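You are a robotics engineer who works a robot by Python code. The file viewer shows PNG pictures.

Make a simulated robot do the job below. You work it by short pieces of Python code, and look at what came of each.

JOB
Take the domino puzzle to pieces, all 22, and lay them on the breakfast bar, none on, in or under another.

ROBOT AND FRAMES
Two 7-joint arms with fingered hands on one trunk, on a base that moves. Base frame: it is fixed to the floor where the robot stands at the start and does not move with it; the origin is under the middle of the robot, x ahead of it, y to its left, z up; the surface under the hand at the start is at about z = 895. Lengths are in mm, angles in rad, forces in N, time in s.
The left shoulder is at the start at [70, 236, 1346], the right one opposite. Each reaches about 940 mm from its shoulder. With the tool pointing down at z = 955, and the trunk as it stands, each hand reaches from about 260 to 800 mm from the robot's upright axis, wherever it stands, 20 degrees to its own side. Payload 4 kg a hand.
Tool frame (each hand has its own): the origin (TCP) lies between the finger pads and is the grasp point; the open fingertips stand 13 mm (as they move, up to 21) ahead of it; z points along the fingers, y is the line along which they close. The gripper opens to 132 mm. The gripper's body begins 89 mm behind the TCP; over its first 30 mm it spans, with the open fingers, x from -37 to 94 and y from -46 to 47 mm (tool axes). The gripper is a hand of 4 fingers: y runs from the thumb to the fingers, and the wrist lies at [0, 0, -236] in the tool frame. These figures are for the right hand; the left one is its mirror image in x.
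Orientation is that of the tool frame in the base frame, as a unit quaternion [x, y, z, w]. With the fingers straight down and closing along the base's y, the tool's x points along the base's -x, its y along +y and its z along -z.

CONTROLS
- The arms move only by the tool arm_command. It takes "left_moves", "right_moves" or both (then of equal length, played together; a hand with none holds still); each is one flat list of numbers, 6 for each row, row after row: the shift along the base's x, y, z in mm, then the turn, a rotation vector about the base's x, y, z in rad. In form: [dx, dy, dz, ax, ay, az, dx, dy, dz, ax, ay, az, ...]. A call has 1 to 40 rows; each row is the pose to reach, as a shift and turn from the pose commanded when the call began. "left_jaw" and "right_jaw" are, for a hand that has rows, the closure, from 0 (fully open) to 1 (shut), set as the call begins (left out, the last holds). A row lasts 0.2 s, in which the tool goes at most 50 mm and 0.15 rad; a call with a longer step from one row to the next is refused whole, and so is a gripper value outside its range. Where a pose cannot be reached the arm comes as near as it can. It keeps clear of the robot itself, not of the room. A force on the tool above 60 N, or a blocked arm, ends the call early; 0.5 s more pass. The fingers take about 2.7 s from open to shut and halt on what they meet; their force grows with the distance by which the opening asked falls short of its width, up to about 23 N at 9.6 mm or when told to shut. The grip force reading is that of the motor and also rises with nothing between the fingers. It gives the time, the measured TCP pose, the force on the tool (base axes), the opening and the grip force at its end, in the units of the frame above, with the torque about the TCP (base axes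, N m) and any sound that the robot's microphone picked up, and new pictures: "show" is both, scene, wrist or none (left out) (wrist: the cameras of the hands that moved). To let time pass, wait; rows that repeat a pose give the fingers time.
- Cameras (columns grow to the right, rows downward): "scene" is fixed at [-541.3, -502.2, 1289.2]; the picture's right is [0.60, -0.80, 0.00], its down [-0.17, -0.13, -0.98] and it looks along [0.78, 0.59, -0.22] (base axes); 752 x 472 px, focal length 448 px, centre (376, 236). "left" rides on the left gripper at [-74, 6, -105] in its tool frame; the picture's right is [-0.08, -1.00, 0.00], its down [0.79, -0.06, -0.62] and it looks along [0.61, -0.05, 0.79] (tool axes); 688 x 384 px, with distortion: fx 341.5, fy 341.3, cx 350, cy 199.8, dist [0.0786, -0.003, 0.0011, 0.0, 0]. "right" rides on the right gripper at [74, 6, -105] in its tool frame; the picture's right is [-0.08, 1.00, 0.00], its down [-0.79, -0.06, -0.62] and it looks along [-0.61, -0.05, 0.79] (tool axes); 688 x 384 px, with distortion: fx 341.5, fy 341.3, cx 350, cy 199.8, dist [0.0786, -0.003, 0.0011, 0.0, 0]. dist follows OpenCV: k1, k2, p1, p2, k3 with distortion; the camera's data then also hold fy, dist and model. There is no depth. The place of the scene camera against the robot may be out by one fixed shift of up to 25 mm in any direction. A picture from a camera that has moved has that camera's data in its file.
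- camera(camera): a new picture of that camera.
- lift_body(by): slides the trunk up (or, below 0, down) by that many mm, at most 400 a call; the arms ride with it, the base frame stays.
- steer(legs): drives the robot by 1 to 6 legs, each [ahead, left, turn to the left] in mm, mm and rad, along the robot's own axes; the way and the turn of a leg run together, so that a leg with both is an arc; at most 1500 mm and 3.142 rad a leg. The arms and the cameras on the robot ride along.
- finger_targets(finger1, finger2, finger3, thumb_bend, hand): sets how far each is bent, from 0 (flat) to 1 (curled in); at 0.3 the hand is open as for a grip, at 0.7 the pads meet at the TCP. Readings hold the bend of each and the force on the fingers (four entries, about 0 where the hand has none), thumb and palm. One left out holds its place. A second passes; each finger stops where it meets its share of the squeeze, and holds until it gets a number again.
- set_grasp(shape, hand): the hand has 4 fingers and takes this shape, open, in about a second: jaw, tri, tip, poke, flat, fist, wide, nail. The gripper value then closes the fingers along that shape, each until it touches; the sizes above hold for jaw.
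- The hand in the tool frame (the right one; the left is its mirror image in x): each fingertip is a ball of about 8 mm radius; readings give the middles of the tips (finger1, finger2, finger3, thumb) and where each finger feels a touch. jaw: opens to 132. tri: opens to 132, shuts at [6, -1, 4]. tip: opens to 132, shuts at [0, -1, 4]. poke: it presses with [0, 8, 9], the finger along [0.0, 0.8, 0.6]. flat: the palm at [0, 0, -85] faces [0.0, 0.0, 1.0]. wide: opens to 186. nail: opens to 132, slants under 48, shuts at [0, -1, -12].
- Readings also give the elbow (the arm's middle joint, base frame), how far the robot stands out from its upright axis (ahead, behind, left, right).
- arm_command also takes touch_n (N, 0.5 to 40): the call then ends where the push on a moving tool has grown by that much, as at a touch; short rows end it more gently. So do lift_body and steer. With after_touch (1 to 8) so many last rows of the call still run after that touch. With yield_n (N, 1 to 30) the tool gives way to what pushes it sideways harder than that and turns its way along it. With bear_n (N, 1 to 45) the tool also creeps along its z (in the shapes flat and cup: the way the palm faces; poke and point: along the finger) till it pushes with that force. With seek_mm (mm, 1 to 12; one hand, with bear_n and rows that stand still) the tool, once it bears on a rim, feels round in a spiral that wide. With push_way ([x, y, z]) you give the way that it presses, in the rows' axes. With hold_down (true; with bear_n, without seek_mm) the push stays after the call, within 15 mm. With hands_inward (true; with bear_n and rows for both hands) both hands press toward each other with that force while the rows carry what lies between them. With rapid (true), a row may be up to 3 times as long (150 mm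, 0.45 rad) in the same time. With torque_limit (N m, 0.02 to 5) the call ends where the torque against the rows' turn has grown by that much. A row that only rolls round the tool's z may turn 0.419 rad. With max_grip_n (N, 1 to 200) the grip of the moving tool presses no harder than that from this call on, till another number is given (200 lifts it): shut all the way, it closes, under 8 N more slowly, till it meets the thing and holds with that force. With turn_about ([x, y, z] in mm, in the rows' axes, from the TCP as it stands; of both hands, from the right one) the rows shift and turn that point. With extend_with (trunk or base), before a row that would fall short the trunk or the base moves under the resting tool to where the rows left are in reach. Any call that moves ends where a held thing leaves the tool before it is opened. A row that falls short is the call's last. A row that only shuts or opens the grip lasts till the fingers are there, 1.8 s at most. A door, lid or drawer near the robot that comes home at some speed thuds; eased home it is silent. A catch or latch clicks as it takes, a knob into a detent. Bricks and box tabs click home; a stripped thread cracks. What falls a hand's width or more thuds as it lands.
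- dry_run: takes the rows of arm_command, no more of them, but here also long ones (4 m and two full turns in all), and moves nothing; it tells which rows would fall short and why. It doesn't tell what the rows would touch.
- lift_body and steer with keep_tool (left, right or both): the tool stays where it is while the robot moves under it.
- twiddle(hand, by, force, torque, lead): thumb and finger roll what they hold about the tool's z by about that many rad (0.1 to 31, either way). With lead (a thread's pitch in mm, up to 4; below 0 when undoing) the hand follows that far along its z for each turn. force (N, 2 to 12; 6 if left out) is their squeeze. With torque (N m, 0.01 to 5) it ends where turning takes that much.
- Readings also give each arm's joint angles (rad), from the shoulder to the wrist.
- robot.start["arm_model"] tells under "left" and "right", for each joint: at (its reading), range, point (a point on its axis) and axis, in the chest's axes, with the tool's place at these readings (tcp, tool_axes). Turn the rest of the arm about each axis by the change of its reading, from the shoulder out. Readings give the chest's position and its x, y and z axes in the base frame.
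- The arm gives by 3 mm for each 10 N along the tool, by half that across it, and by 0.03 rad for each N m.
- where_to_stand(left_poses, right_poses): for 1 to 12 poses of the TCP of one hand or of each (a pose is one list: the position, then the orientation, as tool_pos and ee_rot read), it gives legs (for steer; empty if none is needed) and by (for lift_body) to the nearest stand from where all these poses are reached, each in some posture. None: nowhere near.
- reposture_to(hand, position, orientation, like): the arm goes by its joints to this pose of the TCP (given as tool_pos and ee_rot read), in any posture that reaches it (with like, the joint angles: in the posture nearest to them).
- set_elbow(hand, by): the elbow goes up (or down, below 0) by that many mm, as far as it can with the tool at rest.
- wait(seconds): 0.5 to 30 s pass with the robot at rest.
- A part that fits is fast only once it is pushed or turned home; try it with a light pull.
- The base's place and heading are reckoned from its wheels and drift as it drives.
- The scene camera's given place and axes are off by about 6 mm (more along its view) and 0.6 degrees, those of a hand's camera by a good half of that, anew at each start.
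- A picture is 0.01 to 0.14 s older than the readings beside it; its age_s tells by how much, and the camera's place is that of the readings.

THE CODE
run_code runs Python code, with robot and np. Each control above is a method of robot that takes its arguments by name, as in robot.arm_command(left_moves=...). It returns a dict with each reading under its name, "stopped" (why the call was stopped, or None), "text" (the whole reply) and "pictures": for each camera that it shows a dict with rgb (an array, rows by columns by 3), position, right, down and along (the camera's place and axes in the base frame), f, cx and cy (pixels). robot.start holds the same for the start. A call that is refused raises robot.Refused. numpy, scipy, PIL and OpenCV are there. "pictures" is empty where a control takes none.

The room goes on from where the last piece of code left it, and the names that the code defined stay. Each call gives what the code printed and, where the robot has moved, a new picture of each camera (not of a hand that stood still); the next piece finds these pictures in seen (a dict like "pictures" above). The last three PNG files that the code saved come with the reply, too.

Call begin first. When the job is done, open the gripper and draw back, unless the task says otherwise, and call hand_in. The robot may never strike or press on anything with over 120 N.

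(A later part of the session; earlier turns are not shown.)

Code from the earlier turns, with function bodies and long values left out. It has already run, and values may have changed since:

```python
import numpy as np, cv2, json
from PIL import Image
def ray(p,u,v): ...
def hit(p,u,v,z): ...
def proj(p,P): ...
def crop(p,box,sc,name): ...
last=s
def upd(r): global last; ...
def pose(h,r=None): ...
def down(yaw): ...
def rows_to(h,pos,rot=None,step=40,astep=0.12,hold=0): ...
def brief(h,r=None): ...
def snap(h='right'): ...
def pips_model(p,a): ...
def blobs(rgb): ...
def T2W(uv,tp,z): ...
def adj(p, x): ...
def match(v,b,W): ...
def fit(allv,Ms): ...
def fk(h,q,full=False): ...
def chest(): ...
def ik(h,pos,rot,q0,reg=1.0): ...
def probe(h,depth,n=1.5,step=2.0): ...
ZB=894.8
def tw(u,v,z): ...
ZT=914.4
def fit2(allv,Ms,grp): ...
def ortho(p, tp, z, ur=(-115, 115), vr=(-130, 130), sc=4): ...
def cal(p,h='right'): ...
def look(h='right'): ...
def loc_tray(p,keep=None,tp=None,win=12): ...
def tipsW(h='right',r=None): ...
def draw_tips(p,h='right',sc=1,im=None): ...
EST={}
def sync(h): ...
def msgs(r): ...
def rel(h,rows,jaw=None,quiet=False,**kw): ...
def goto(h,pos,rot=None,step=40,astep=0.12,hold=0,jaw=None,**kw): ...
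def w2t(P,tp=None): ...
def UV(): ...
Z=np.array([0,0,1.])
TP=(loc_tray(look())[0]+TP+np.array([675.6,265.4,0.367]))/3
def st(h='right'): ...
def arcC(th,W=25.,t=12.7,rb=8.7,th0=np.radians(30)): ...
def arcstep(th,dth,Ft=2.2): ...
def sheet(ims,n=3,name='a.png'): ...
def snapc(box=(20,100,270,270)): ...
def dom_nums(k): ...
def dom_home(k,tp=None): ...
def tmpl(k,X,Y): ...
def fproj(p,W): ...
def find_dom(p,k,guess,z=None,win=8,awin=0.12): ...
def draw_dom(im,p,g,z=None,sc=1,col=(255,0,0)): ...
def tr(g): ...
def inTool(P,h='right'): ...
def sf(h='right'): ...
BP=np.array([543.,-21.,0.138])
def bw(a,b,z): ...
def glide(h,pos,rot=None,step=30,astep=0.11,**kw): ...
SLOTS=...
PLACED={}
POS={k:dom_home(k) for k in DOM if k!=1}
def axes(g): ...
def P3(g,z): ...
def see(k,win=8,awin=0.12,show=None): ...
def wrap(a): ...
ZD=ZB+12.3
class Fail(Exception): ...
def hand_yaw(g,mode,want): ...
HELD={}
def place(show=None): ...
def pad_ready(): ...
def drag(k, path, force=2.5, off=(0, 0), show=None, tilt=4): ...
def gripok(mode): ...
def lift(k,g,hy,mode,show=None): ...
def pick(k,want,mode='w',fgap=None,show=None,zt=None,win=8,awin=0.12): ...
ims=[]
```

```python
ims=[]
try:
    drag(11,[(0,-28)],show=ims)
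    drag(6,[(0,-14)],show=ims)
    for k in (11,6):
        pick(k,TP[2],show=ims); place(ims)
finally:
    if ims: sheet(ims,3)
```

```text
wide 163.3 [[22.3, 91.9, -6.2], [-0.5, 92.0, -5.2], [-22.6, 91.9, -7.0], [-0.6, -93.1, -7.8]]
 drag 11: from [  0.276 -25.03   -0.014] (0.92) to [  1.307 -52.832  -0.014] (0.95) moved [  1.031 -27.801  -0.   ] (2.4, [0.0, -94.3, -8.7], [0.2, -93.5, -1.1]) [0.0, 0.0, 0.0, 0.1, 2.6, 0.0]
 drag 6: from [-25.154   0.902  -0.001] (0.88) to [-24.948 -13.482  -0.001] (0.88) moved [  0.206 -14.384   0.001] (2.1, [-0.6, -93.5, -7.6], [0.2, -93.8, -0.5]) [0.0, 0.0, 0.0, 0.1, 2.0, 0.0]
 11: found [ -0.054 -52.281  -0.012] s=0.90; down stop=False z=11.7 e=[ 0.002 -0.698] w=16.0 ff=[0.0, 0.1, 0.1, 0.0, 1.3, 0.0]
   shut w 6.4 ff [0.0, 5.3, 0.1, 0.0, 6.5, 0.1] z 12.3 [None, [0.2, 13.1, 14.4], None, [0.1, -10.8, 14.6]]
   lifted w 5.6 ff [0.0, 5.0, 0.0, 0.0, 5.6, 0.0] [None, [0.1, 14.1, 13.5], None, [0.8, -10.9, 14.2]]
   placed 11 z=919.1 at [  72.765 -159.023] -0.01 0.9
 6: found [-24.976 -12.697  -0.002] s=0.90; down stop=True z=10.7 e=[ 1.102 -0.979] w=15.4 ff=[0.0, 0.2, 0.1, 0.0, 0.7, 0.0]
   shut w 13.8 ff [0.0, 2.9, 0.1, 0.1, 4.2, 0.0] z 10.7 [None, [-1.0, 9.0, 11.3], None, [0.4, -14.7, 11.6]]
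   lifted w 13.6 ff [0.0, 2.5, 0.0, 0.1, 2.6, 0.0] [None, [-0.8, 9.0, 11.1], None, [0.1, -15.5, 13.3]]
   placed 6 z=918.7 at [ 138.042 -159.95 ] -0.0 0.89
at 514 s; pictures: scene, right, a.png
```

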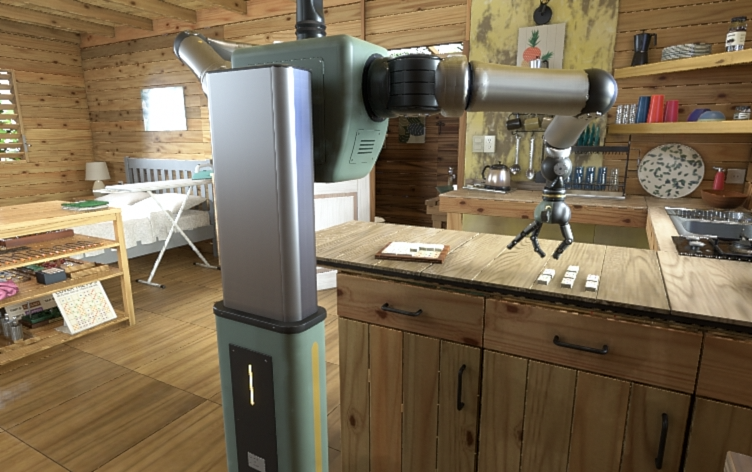

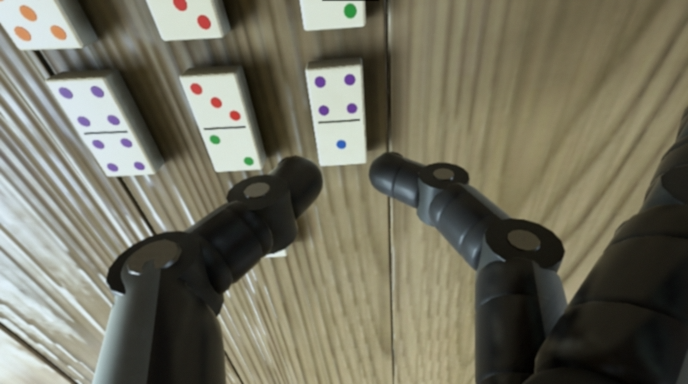

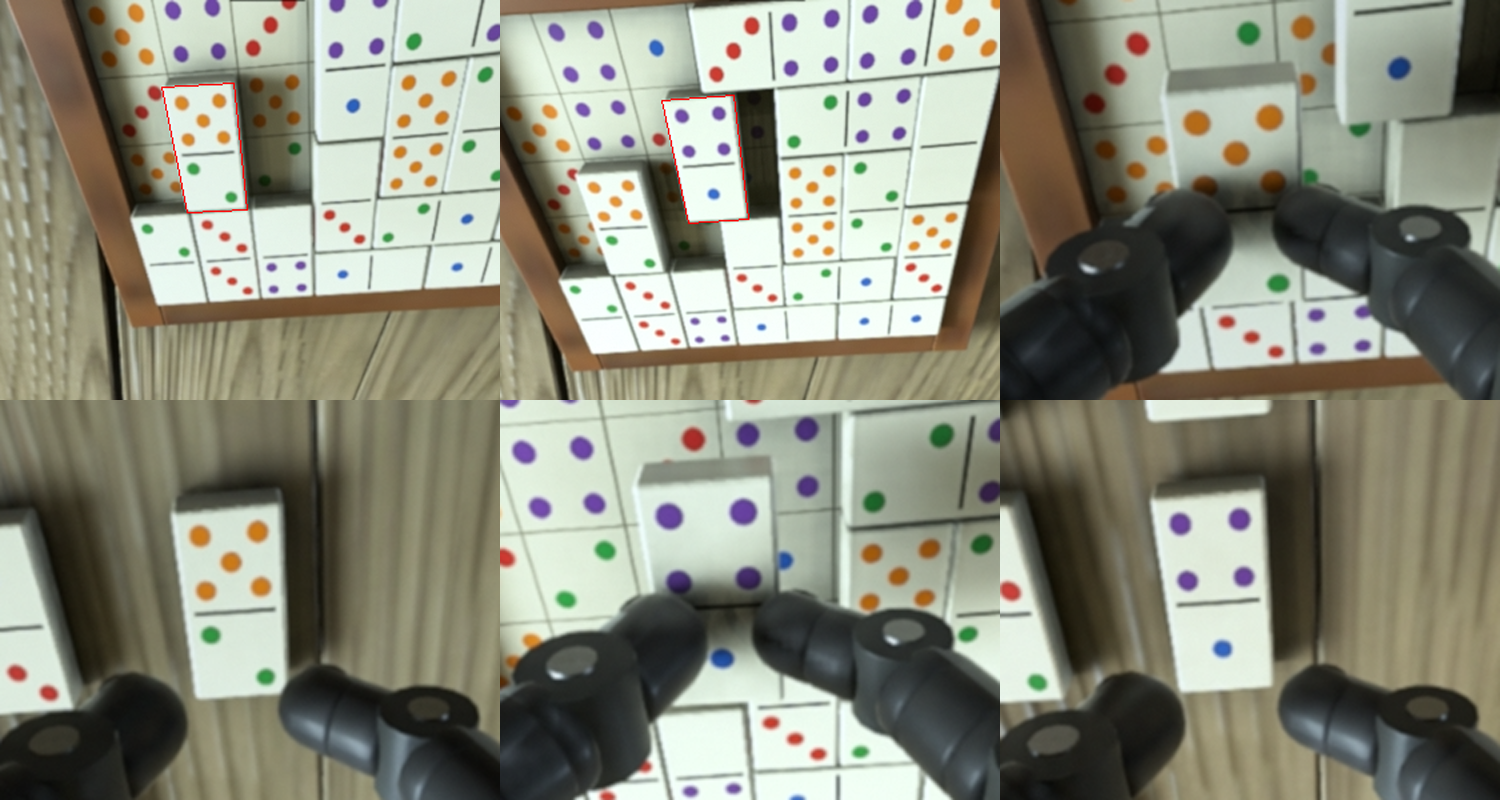

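```python
def pick(k,want,mode='w',fgap=None,show=None,zt=None,win=8,awin=0.12):
    zt=ZT if zt is None else zt
    half=12.4; jaw=0.885; mid=-2.6
    hy=hand_yaw(POS[k],mode,want)
    if pose('right')[0][2]<950: raise Fail('start low')
    if last['right_shape']!='tip':
        upd(robot.set_grasp(shape='tip',hand='right'))
    r=glide('right',P3(POS[k],zt+52),down(hy),step=45,astep=0.14,jaw=jaw,max_grip_n=5)
    if r['extra']: raise Fail('short')
    for i in range(4):
        if abs(last['right_width']-132*(1-jaw))<2: break
        rel('right',[[0,0,0]]*3,jaw=jaw)
    p=look(); g,s1=find_dom(p,k,POS[k],z=zt,win=win,awin=awin)
    if s1<0.55: raise Fail(f'domino {k} not found {s1:.2f}')
    POS[k]=g; hy=hand_yaw(g,mode,hy); Q=down(hy); Yh=Q.apply([0,1,0]); Xh=Q.apply([1,0,0])
    ty=mid if fgap is None else 13.2-half-fgap/2
    for attempt in range(3):
        goto('right',P3(g,zt+15+5)-Yh*ty,Q,step=14,hold=1)
        for it in range(3):
            p=look(); g_,s2=find_dom(p,k,g,z=zt,win=3,awin=0.04)
            if s2>0.45: g=g_
            e=inTool(P3(g,zt))-[0,ty,0]
            if abs(e[1])<1.4 and abs(e[0])<2: break
            rel('right',[(Yh*e[1]+Xh*e[0])*0.6]*2)
        dz=(EST['right'][0][2]+pose('right')[0][2])/2-(zt+12.3)
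        r=rel('right',[[0,0,-dz*(i+1)/10] for i in range(10)],touch_n=1.5,quiet=True)
        for it in range(3):
            z=pose('right')[0][2]-zt
            if z<11.9: rel('right',[Z*0.8]*2)
            elif z>13.4 and max(last['right_finger forces'])<0.3 and not r['stopped']: rel('right',[-Z*0.8]*2)
            else: break
        z=pose('right')[0][2]-zt
        p=look(); g_,s2=find_dom(p,k,g,z=zt,win=3,awin=0.04); e=inTool(P3(g_ if s2>0.4 else g,zt))-[0,ty,0]
        print(f' {k}: found {tr(g)} s={s1:.2f}; down stop={bool(r["stopped"])} z={z:.1f} e={e[:2]} w={last["right_width"]} ff={last["right_finger forces"]}')
        if z<14.0 and abs(e[1])<2.8: break
        rel('right',[Z*6]*2)
    else: raise Fail('nails do not get down')
    rel('right',[[0,0,0]]*8,bear_n=1.5,jaw=1.0,max_grip_n=5)
    ff=last['right_finger forces']; print('   shut w',last['right_width'],'ff',ff,'z',round(pose('right')[0][2]-zt,1),last.get('right_touch'))
    if not gripok(mode):
        rel('right',[[0,0,0]]*5,bear_n=1.0,jaw=1.0); sf()
        if not gripok(mode): raise Fail('grip wrong')
    lift(k,g,hy,mode,show)
ims=[]
try:
    drag(16,[(-58,0)],show=ims)
    drag(18,[(-62,0),(-12,-6)],show=ims)
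finally:
    if ims: sheet(ims,2)
```

```text
wide 167.3 [[22.6, 92.1, -5.6], [-0.1, 91.6, -5.6], [-23.2, 91.7, -7.5], [0.0, -92.9, -8.1]]
 drag 16: from [ 50.629 -76.207  -0.001] (0.89) to [ -6.73  -76.651  -0.004] (0.91) moved [-57.358  -0.445  -0.003] (3.1, [0.3, -94.3, -8.1], [0.2, -95.2, -1.5]) [0.1, 0.0, 0.0, 0.0, 2.5, 0.1]
 drag 18: from [ 51.271 -26.526   0.003] (0.88) to [-20.963 -32.361   0.008] (0.90) moved [-72.235  -5.835   0.005] (1.9, [-0.2, -93.0, -8.5], [0.2, -93.2, 0.0]) [0.1, 0.0, 0.0, 0.0, 2.0, 0.1]
at 546 s; pictures: scene, right, a.png
```

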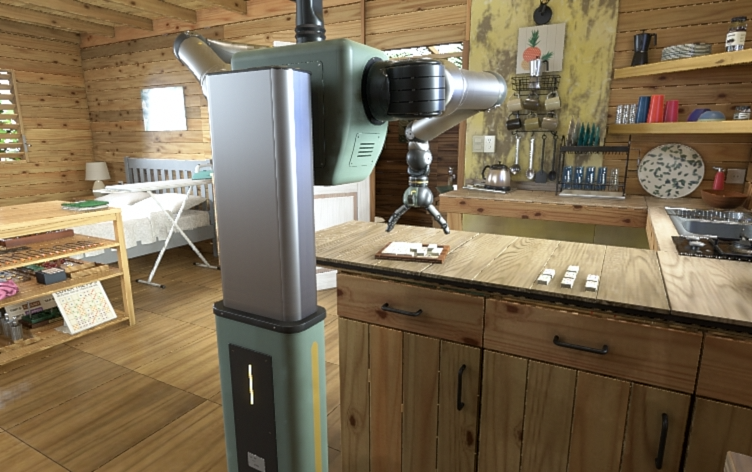

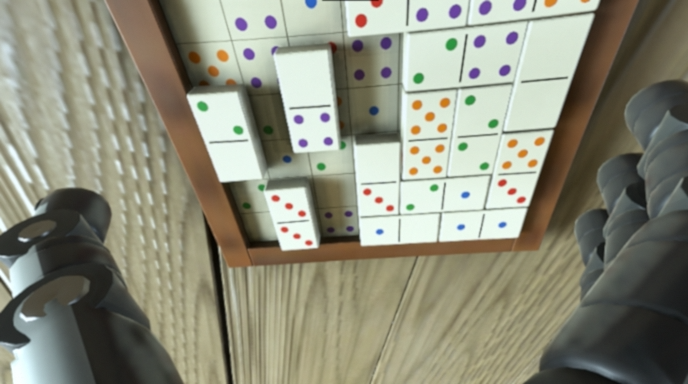

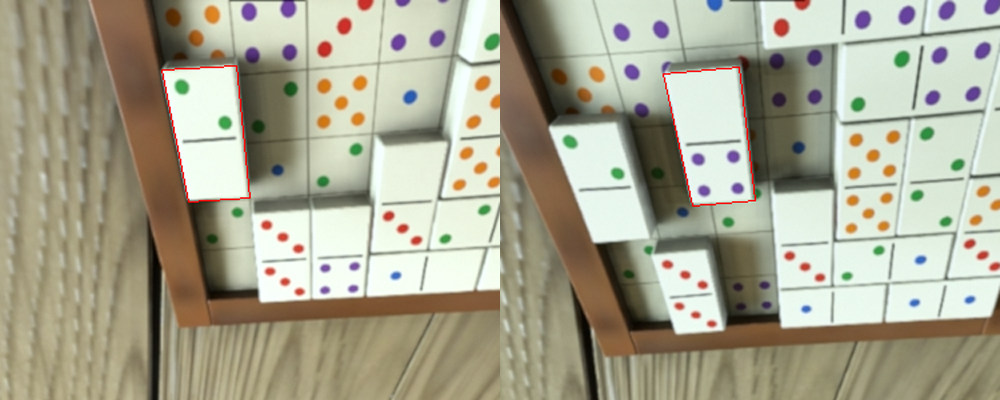

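```python
ims=[]
try:
    for k in (18,16,17):
        pick(k,TP[2],show=ims); place(ims)
finally:
    if ims: sheet(ims,3)
```

```text
18: found [-23.383 -32.043   0.008] s=0.87; down stop=False z=12.5 e=[-1.652 -1.281] w=16.2 ff=[0.0, 0.0, 0.1, 0.0, 0.0, 0.0]
   shut w 7.0 ff [0.0, 4.3, 0.1, 0.0, 4.9, 0.1] z 12.8 [None, [1.6, 10.3, 14.0], None, [-1.6, -14.2, 15.1]]
   lifted w 6.6 ff [0.0, 4.2, 0.1, 0.0, 4.7, 0.1] [None, [1.4, 10.3, 14.1], None, [-0.7, -13.9, 13.7]]
   placed 18 z=920.4 at [ 206.668 -159.477] 0.0 0.89
 16: found [ -7.107 -75.885  -0.003] s=0.90; down stop=False z=12.3 e=[ 0.681 -1.811] w=15.0 ff=[0.0, 0.1, 0.1, 0.1, 0.2, 0.0]
   shut w 6.5 ff [0.1, 4.8, 0.1, 0.1, 6.0, 0.0] z 12.2 [None, [-0.2, 9.2, 13.6], None, [0.0, -14.9, 13.5]]
   lifted w 6.5 ff [0.0, 4.8, 0.1, 0.1, 5.1, 0.0] [None, [0.3, 8.7, 13.3], None, [1.0, -15.8, 13.8]]
   placed 16 z=920.0 at [ 269.468 -160.793] -0.01 0.91
 17: found [ 51.454 -52.907   0.024] s=0.90; down stop=False z=13.1 e=[ 0.744 -1.315] w=14.5 ff=[0.0, 0.0, 0.0, 0.1, 0.7, 0.0]
   shut w 5.0 ff [0.0, 4.7, 0.0, 0.0, 5.6, 0.0] z 13.6 [None, [0.4, 8.4, 14.3], None, [-0.1, -15.8, 13.9]]
   lifted w 5.0 ff [0.1, 4.5, 0.1, 0.1, 4.8, 0.0] [None, [-0.3, 7.8, 13.8], None, [0.6, -16.6, 14.9]]
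   placed 17 z=920.4 at [  72.584 -104.736] 0.0 0.9
at 617 s; pictures: scene, right, a.png
```

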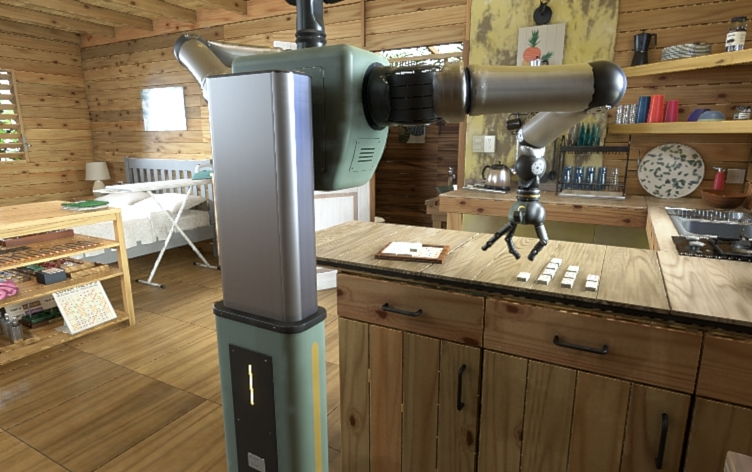

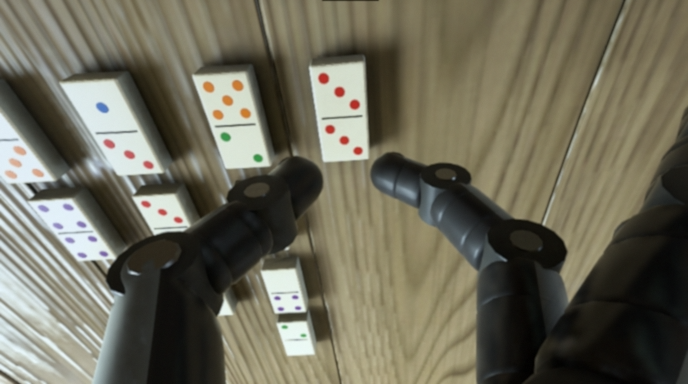

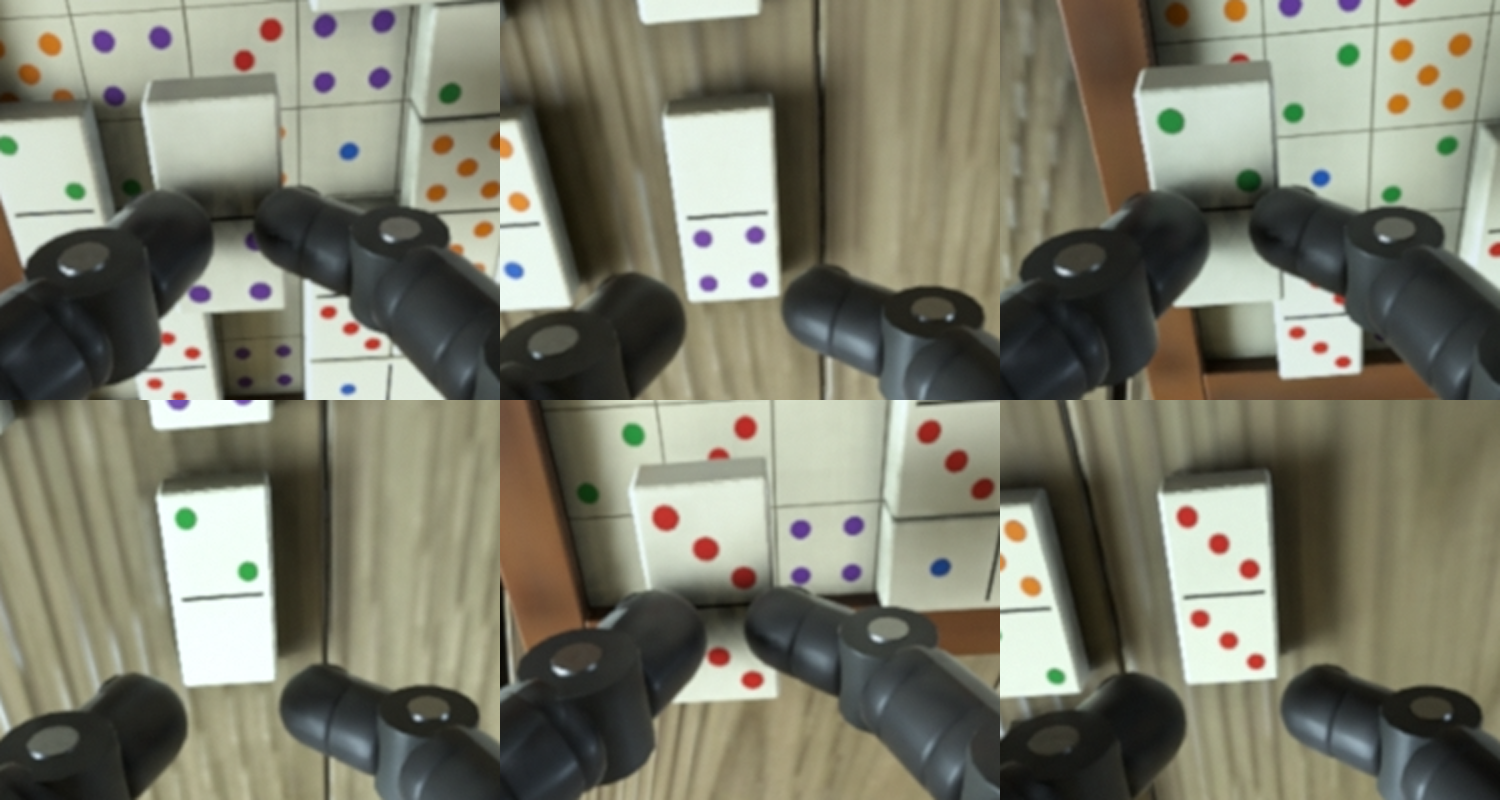

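```python
ims=[]
try:
    drag(12,[(-3,-20),(-5,-38)],show=ims)
    drag(13,[(0,-42)],show=ims)
    drag(14,[(0,-25)],show=ims)
    for k in (12,13,14):
        pick(k,TP[2],show=ims); place(ims)
finally:
    if ims: sheet(ims,3)
```

```text
wide 168.2 [[23.1, 92.3, -6.8], [0.4, 91.3, -7.5], [-23.0, 91.9, -6.4], [-0.5, -92.6, -8.0]]
 drag 12: from [25.36  -0.231  0.004] (0.90) to [ 19.056 -57.536  -0.005] (0.96) moved [ -6.304 -57.305  -0.01 ] (2.0, [-0.3, -92.5, -8.4], [-0.6, -94.3, 0.2]) [0.0, 0.0, 0.1, 0.0, 2.6, 0.1]
 drag 13: from [-0.902 25.726 -0.005] (0.93) to [ -1.387 -14.96   -0.002] (0.93) moved [ -0.486 -40.686   0.003] (2.1, [0.2, -94.2, -7.9], [-0.1, -94.6, -0.2]) [0.1, 0.0, 0.0, 0.0, 1.6, 0.1]
 drag 14: from [-1.486 51.525 -0.002] (0.86) to [-0.768 27.402 -0.007] (0.89) moved [  0.718 -24.123  -0.004] (1.8, [0.9, -93.4, -8.0], [-0.2, -93.9, 0.5]) [0.0, 0.0, 0.1, 0.0, 2.7, 0.1]
 12: found [ 16.597 -57.032  -0.011] s=0.91; down stop=False z=12.5 e=[-0.921 -2.481] w=15.5 ff=[0.0, 0.0, 0.0, 0.1, 0.3, 0.1]
   shut w 7.4 ff [0.0, 4.9, 0.0, 0.0, 6.2, 0.0] z 12.7 [None, [-0.9, 9.4, 13.8], None, [-1.4, -14.9, 13.8]]
   lifted w 7.4 ff [0.0, 4.8, 0.0, 0.0, 5.4, 0.1] [None, [1.3, 9.1, 14.0], None, [-1.1, -15.3, 13.5]]
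   placed 12 z=920.4 at [ 142.138 -105.366] 0.01 0.9
 13: found [ -1.303 -14.749  -0.004] s=0.91; down stop=False z=12.0 e=[-0.516 -0.457] w=15.4 ff=[0.0, 0.6, 0.1, 0.1, 0.7, 0.1]
   shut w 13.5 ff [0.0, 2.7, 0.0, 0.0, 5.0, 0.0] z 11.6 [None, [0.3, 8.6, 12.2], None, [0.6, -15.0, 11.4]]
   lifted w 13.7 ff [0.0, 2.5, 0.1, 0.0, 2.7, 0.1] [None, [0.0, 9.7, 11.6], None, [1.0, -15.3, 13.5]]
   placed 13 z=918.3 at [ 205.042 -103.917] -0.0 0.92
 14: found [ 0.327 26.54  -0.002] s=0.91; down stop=False z=13.4 e=[0.972 0.724] w=16.1 ff=[0.0, 0.1, 0.0, 0.0, 0.0, 0.1]
   shut w 4.4 ff [0.0, 5.7, 0.0, 0.0, 6.0, 0.0] z 13.8 [None, [0.1, 10.8, 14.1], None, [-0.7, -13.0, 14.3]]
['stopped in row 5 (right hand): the held thing left the tool; the commanded pose is now the measured one']
   lifted w 0.1 ff [0.0, 0.0, 0.0, 0.0, 0.1, 0.1] None
Traceback (most recent call last):
  File "code49", line 8, in <module>
    pick(k,TP[2],show=ims); place(ims)
    ~~~~^^^^^^^^^^^^^^^^^^
  File "code47", line 44, in pick
    lift(k,g,hy,mode,show)
    ~~~~^^^^^^^^^^^^^^^^^^
  File "code44", line 13, in lift
    if not gripok(mode): raise Fail('not held')
                         ^^^^^^^^^^^^^^^^^^^^^^
Fail: not held
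at 715 s; pictures: scene, right, a.png
```

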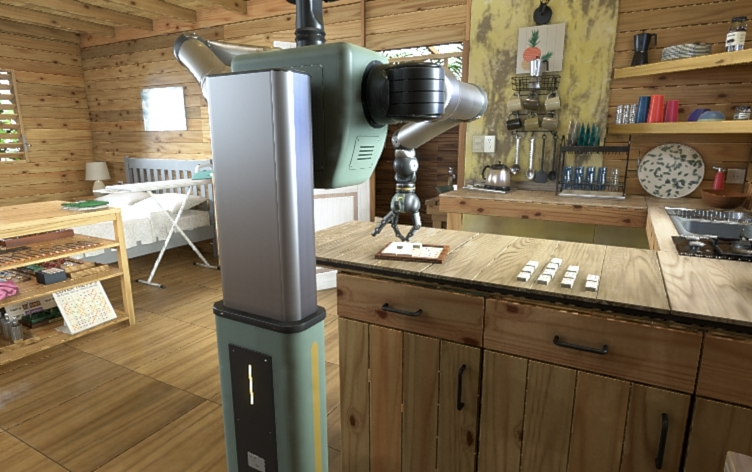

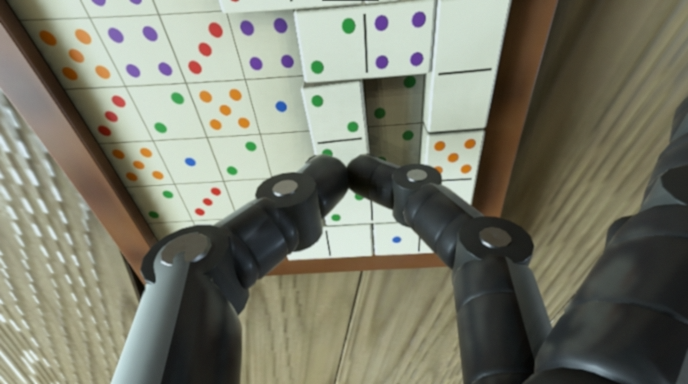

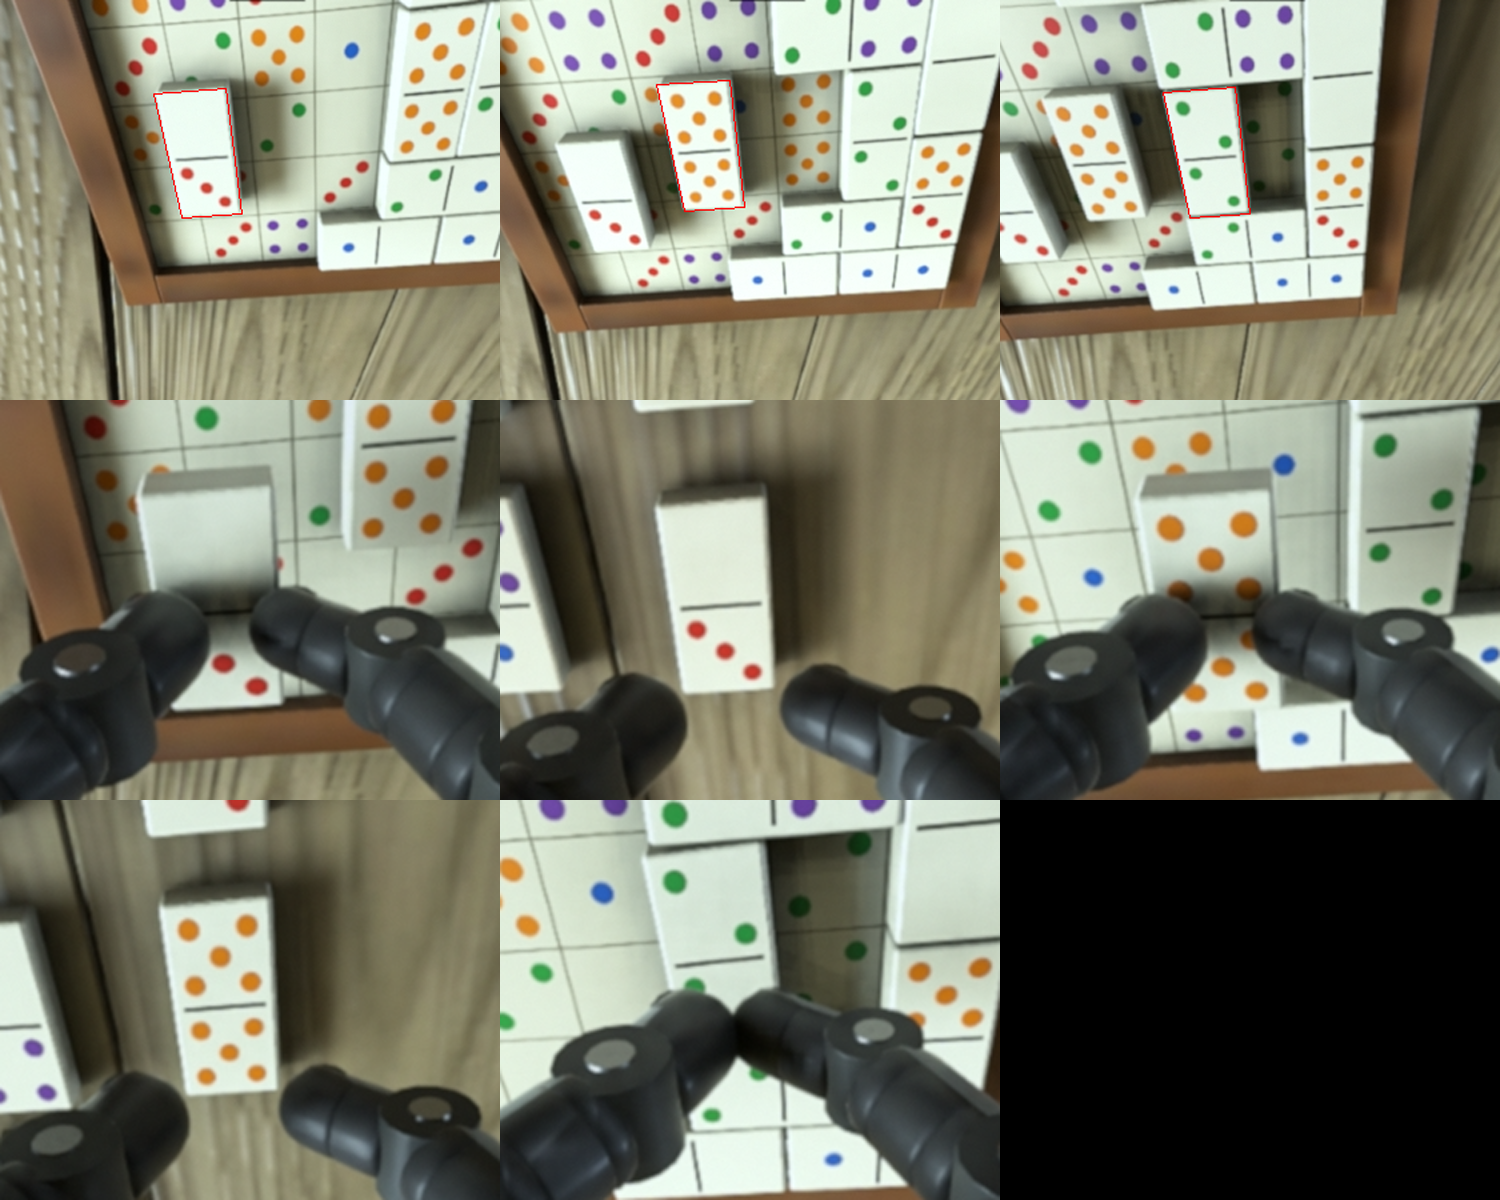

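```python
ims=[]
glide('right',tw(-15,40,978),down(TP[2]),jaw=0.5)
rel('right',[[0,0,0]]*4,jaw=0.5)
p=look(); im=cv2.resize(p['rgb'],None,fx=2,fy=2,interpolation=cv2.INTER_CUBIC)
for k in POS:
    g,s1=find_dom(p,k,POS[k],win=5,awin=0.08); print(k,tr(g),tr(g)-tr(POS[k]),round(s1,2)); draw_dom(im,p,g,sc=2)
Image.fromarray(im).save('b.png')
try:
    drag(14,[(0,-52)],show=ims)
finally:
    if ims: sheet(ims,1)
```

```text
4 [-65.019  14.577   1.567] [-1.089  1.791 -0.004] 0.2
5 [-58.169  58.538   1.515] [ 5.761 -5.392 -0.056] 0.2
7 [-39.616  39.402   1.568] [-1.258  1.044 -0.003] 0.89
8 [-26.488  76.489  -0.012] [-0.916 -0.227 -0.012] 0.89
14 [-0.91  25.46   0.041] [-0.574 -1.269  0.045] 0.92
15 [24.609 76.61  -0.004] [-0.963 -0.106 -0.004] 0.87
19 [37.567 38.435  1.567] [-0.791  0.077 -0.003] 0.9
20 [62.301 12.869  1.571] [-1.629  0.083 -0.   ] 0.86
21 [62.624 63.706  1.572] [-1.306 -0.224  0.001] 0.87
wide 168.7 [[22.9, 91.4, -6.8], [-0.5, 91.1, -6.5], [-22.7, 91.5, -6.7], [-0.3, -93.5, -8.5]]
 drag 14: from [-1.312 24.536  0.045] (0.90) to [ -2.674 -26.669   0.04 ] (0.93) moved [ -1.362 -51.205  -0.005] (1.6, [0.0, -93.2, -8.8], [0.4, -93.7, -1.1]) [0.0, 0.0, 0.0, 0.0, 1.8, 0.0]
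at 731 s; pictures: scene, right, b.png, a.png
```

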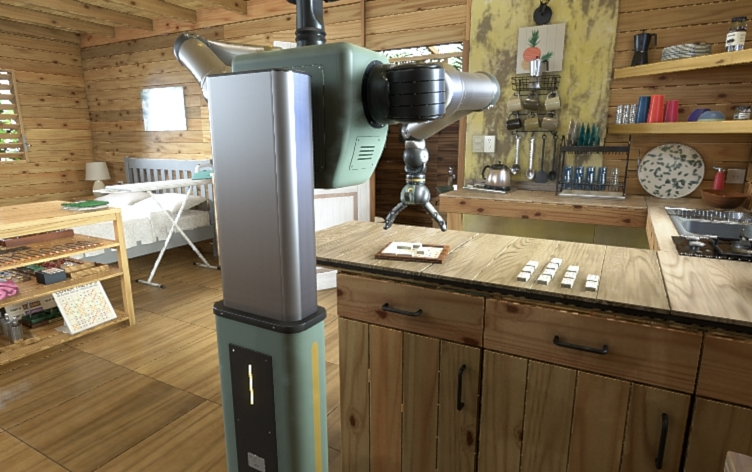

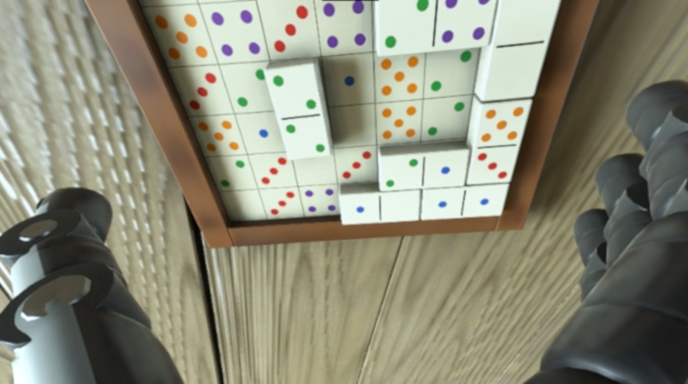

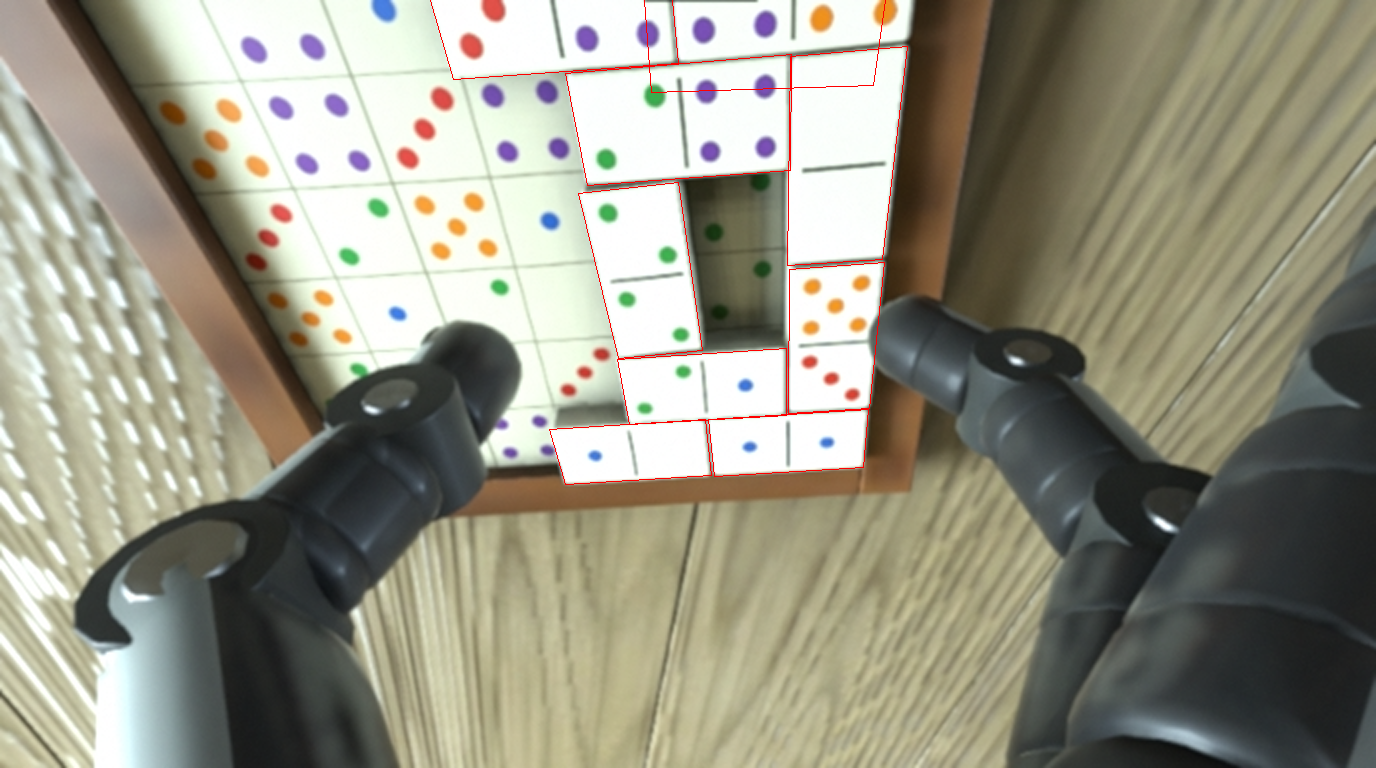

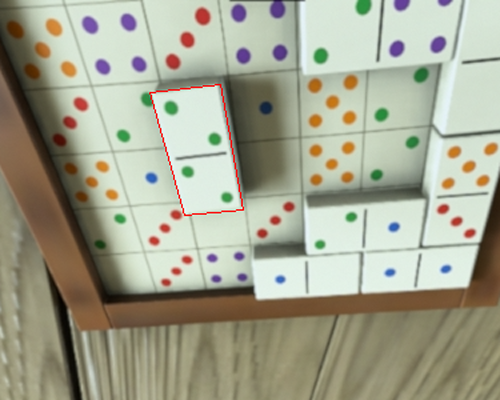

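```python
ZF=902.3
def pick2(k,want,show=None):
    jaw=0.73; ty=-0.7
    hy=hand_yaw(POS[k],'w',want)
    if pose('right')[0][2]<950: raise Fail('start low')
    if last['right_shape']!='tip': upd(robot.set_grasp(shape='tip',hand='right'))
    r=glide('right',P3(POS[k],ZT+50),down(hy),step=45,astep=0.14,jaw=jaw,max_grip_n=6)
    if r['extra']: raise Fail('short')
    for i in range(4):
        if abs(last['right_width']-132*(1-jaw))<2: break
        rel('right',[[0,0,0]]*3,jaw=jaw)
    p=look(); g,s1=find_dom(p,k,POS[k])
    if s1<0.6: raise Fail(f'domino {k} not found {s1:.2f}')
    POS[k]=g; hy=hand_yaw(g,'w',hy); Q=down(hy); Yh=Q.apply([0,1,0]); Xh=Q.apply([1,0,0])
    goto('right',P3(g,ZT+12)-Yh*ty,Q,step=12,hold=1)
    for it in range(3):
        p=look(); g_,s2=find_dom(p,k,g,win=3,awin=0.04)
        if s2>0.55: g=g_
        e=inTool(P3(g,ZT))-[0,ty,0]
        if abs(e[1])<1.8 and abs(e[0])<1.5: break
        rel('right',[(Yh*e[1]+Xh*e[0])*0.6]*2)
    r=rel('right',[[0,0,-0.8*(i+1)] for i in range(18)],touch_n=1.5,quiet=True); z=pose('right')[0][2]
    print(f' {k}: found {tr(g)} s={s1:.2f}; down stop={bool(r["stopped"])} z={z:.1f} e={e[:2]} w={last["right_width"]} ff={last["right_finger forces"]}')
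    if z>ZF+15+2.2: raise Fail('not down')
    rel('right',[Z*0.5]*7,jaw=1.0,max_grip_n=6)
    print('   shut w',last['right_width'],'ff',last['right_finger forces'],'z',pose('right')[0][2],last.get('right_touch'))
    if not gripok('w'): raise Fail('grip wrong')
    zg=pose('right')[0][2]
    rel('right',[Z*d for d in (1,2.5,4.5,7,10)])
    if not gripok('w'): sf(); raise Fail('not held low')
    rel('right',[Z*d for d in (2,6,12,18,24,28,30)])
    p=look(); print('   lifted w',last['right_width'],'ff',last['right_finger forces'],last.get('right_touch'))
    if show is not None: show.append(cv2.resize(p['rgb'][60:260,230:480],None,fx=2,fy=2,interpolation=cv2.INTER_CUBIC))
    if not gripok('w'): raise Fail('not held')
    HELD.update(k=k,mode='w',dyaw=wrap(g[2]-hy),hy=hy,zg=zg)
def place2(show=None):
    k=HELD['k']; a,b=SLOTS[len(PLACED)]
    hy=BP[2]; Q=down(hy); off=Q.apply([0,1.2,0]); zt=HELD['zg']-(ZF-ZB)
    r=glide('right',bw(a,b,952)+off,Q,step=32)
    if r['stopped'] or r['extra'] or not gripok('w'): raise Fail('carry')
    goto('right',bw(a,b,zt+6)+off,Q,step=8,hold=1)
    r=rel('right',[[0,0,-0.8*(i+1)] for i in range(16)],touch_n=1.5,quiet=True); z=pose('right')[0][2]
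    if not r['stopped'] or z>zt+2.5:
        r=rel('right',[[0,0,-0.8*(i+1)] for i in range(6)],touch_n=1.5,quiet=True); z=pose('right')[0][2]
        if not r['stopped'] or z>zt+3: raise Fail(f'set down {z}')
    rel('right',[[0,0,0.7]]*3,jaw=0.755)
    rel('right',[Z*4,Z*12,Z*28,Z*50])
    p=look(); g,s1=find_dom(p,k,np.r_[bw(a,b,0)[:2],hy+HELD['dyaw']],z=ZD)
    print(f'   placed {k} z={z} at',w2t(P3(g,0),BP)[:2],round(wrap(g[2]-BP[2]),2),round(s1,2))
    if show is not None: show.append(cv2.resize(p['rgb'][20:220,230:480],None,fx=2,fy=2,interpolation=cv2.INTER_CUBIC))
    PLACED[k]=g; del POS[k]; HELD.clear()
    if s1<0.6: raise Fail('not seen on the bar')
ims=[]
try:
    pick2(14,TP[2],show=ims)
finally:
    if ims: sheet(ims,1)
```

```text
14: found [ -0.876 -26.232   0.041] s=0.92; down stop=True z=917.6 e=[ 1.764 -0.669] w=36.3 ff=[0.1, 0.1, 0.0, 0.0, 0.0, 0.0]
   shut w 21.6 ff [3.0, 5.2, 3.0, 0.0, 5.2, 0.1] z 920.2 [[22.1, 87.2, 6.2], [-0.1, 13.1, 4.9], [-23.4, 82.4, 6.7], [-0.2, -11.9, 4.1]]
   lifted w 21.6 ff [0.1, 5.3, 0.0, 0.1, 5.3, 0.1] [None, [-0.6, 13.2, 5.1], None, [1.1, -12.3, 3.9]]
at 747 s; pictures: scene, right, a.png
```

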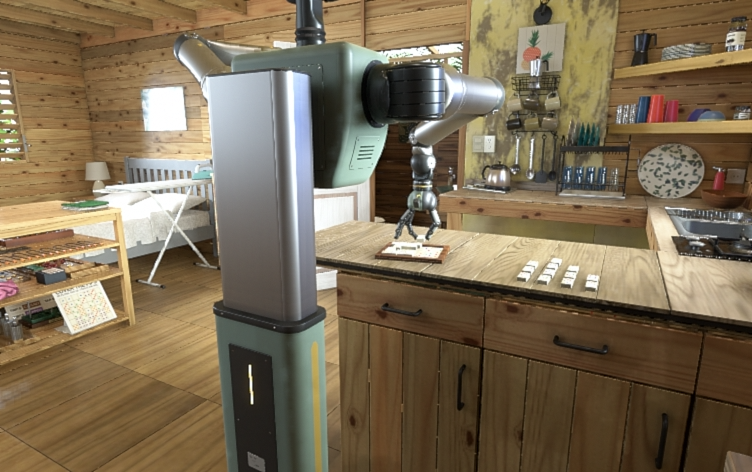

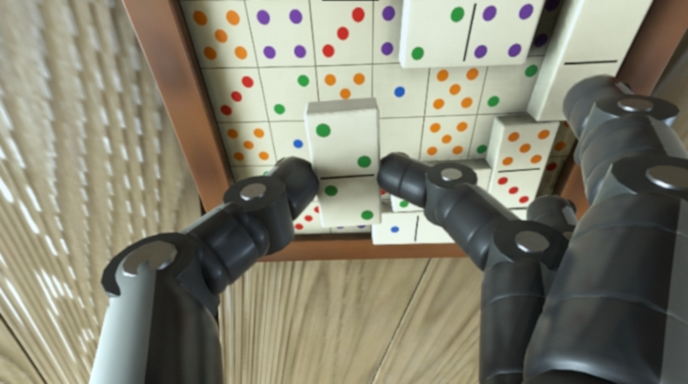

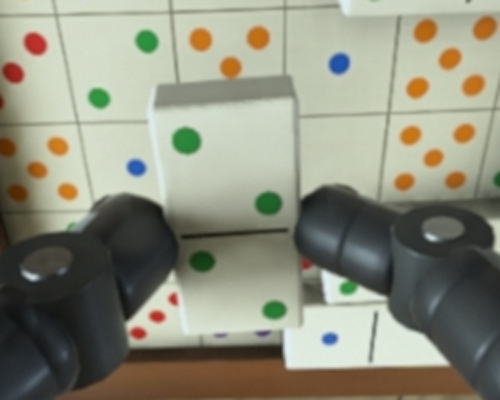

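```python
print(last['right_fingertips'])
ims=[]
rel('right',[Z*4,Z*8])
try:
    place2(ims)
finally:
    if ims: sheet(ims,1,'b.png')
glide('right',tw(-45,50,985),down(TP[2]),step=45,jaw=0.2)
rel('right',[[0,0,0]]*6,jaw=0.2)
p=look(); im=cv2.resize(p['rgb'],None,fx=2,fy=2,interpolation=cv2.INTER_CUBIC)
for k in POS:
    g,s1=find_dom(p,k,POS[k],win=10,awin=0.16); print(k,tr(g),tr(g)-tr(POS[k]),round(s1,2)); draw_dom(im,p,g,sc=2)
Image.fromarray(im).save('a.png')
```

```text
[[22.8, 79.1, 2.6], [-0.1, 18.8, 5.1], [-23.5, 78.4, 3.3], [-0.2, -19.6, 2.4]]
   placed 14 z=909.3 at [ 268.233 -102.301] -0.0 0.9
4 [-63.784  14.216   1.566] [ 0.146  1.43  -0.005] 0.92
5 [-63.564  64.504   1.569] [ 0.366  0.574 -0.001] 0.9
7 [-37.902  49.6     1.559] [ 0.456 11.242 -0.012] 0.26
8 [-25.036  73.175  -0.022] [ 0.536 -3.541 -0.022] 0.89
15 [32.152 67.34   0.032] [ 6.58  -9.376  0.032] 0.26
19 [37.87  48.243  1.552] [-0.488  9.885 -0.019] 0.4
20 [64.083 12.692  1.574] [ 0.153 -0.094  0.004] 0.89
21 [64.092 63.611  1.575] [ 0.162 -0.319  0.004] 0.89
at 766 s; pictures: scene, right, b.png, a.png
```

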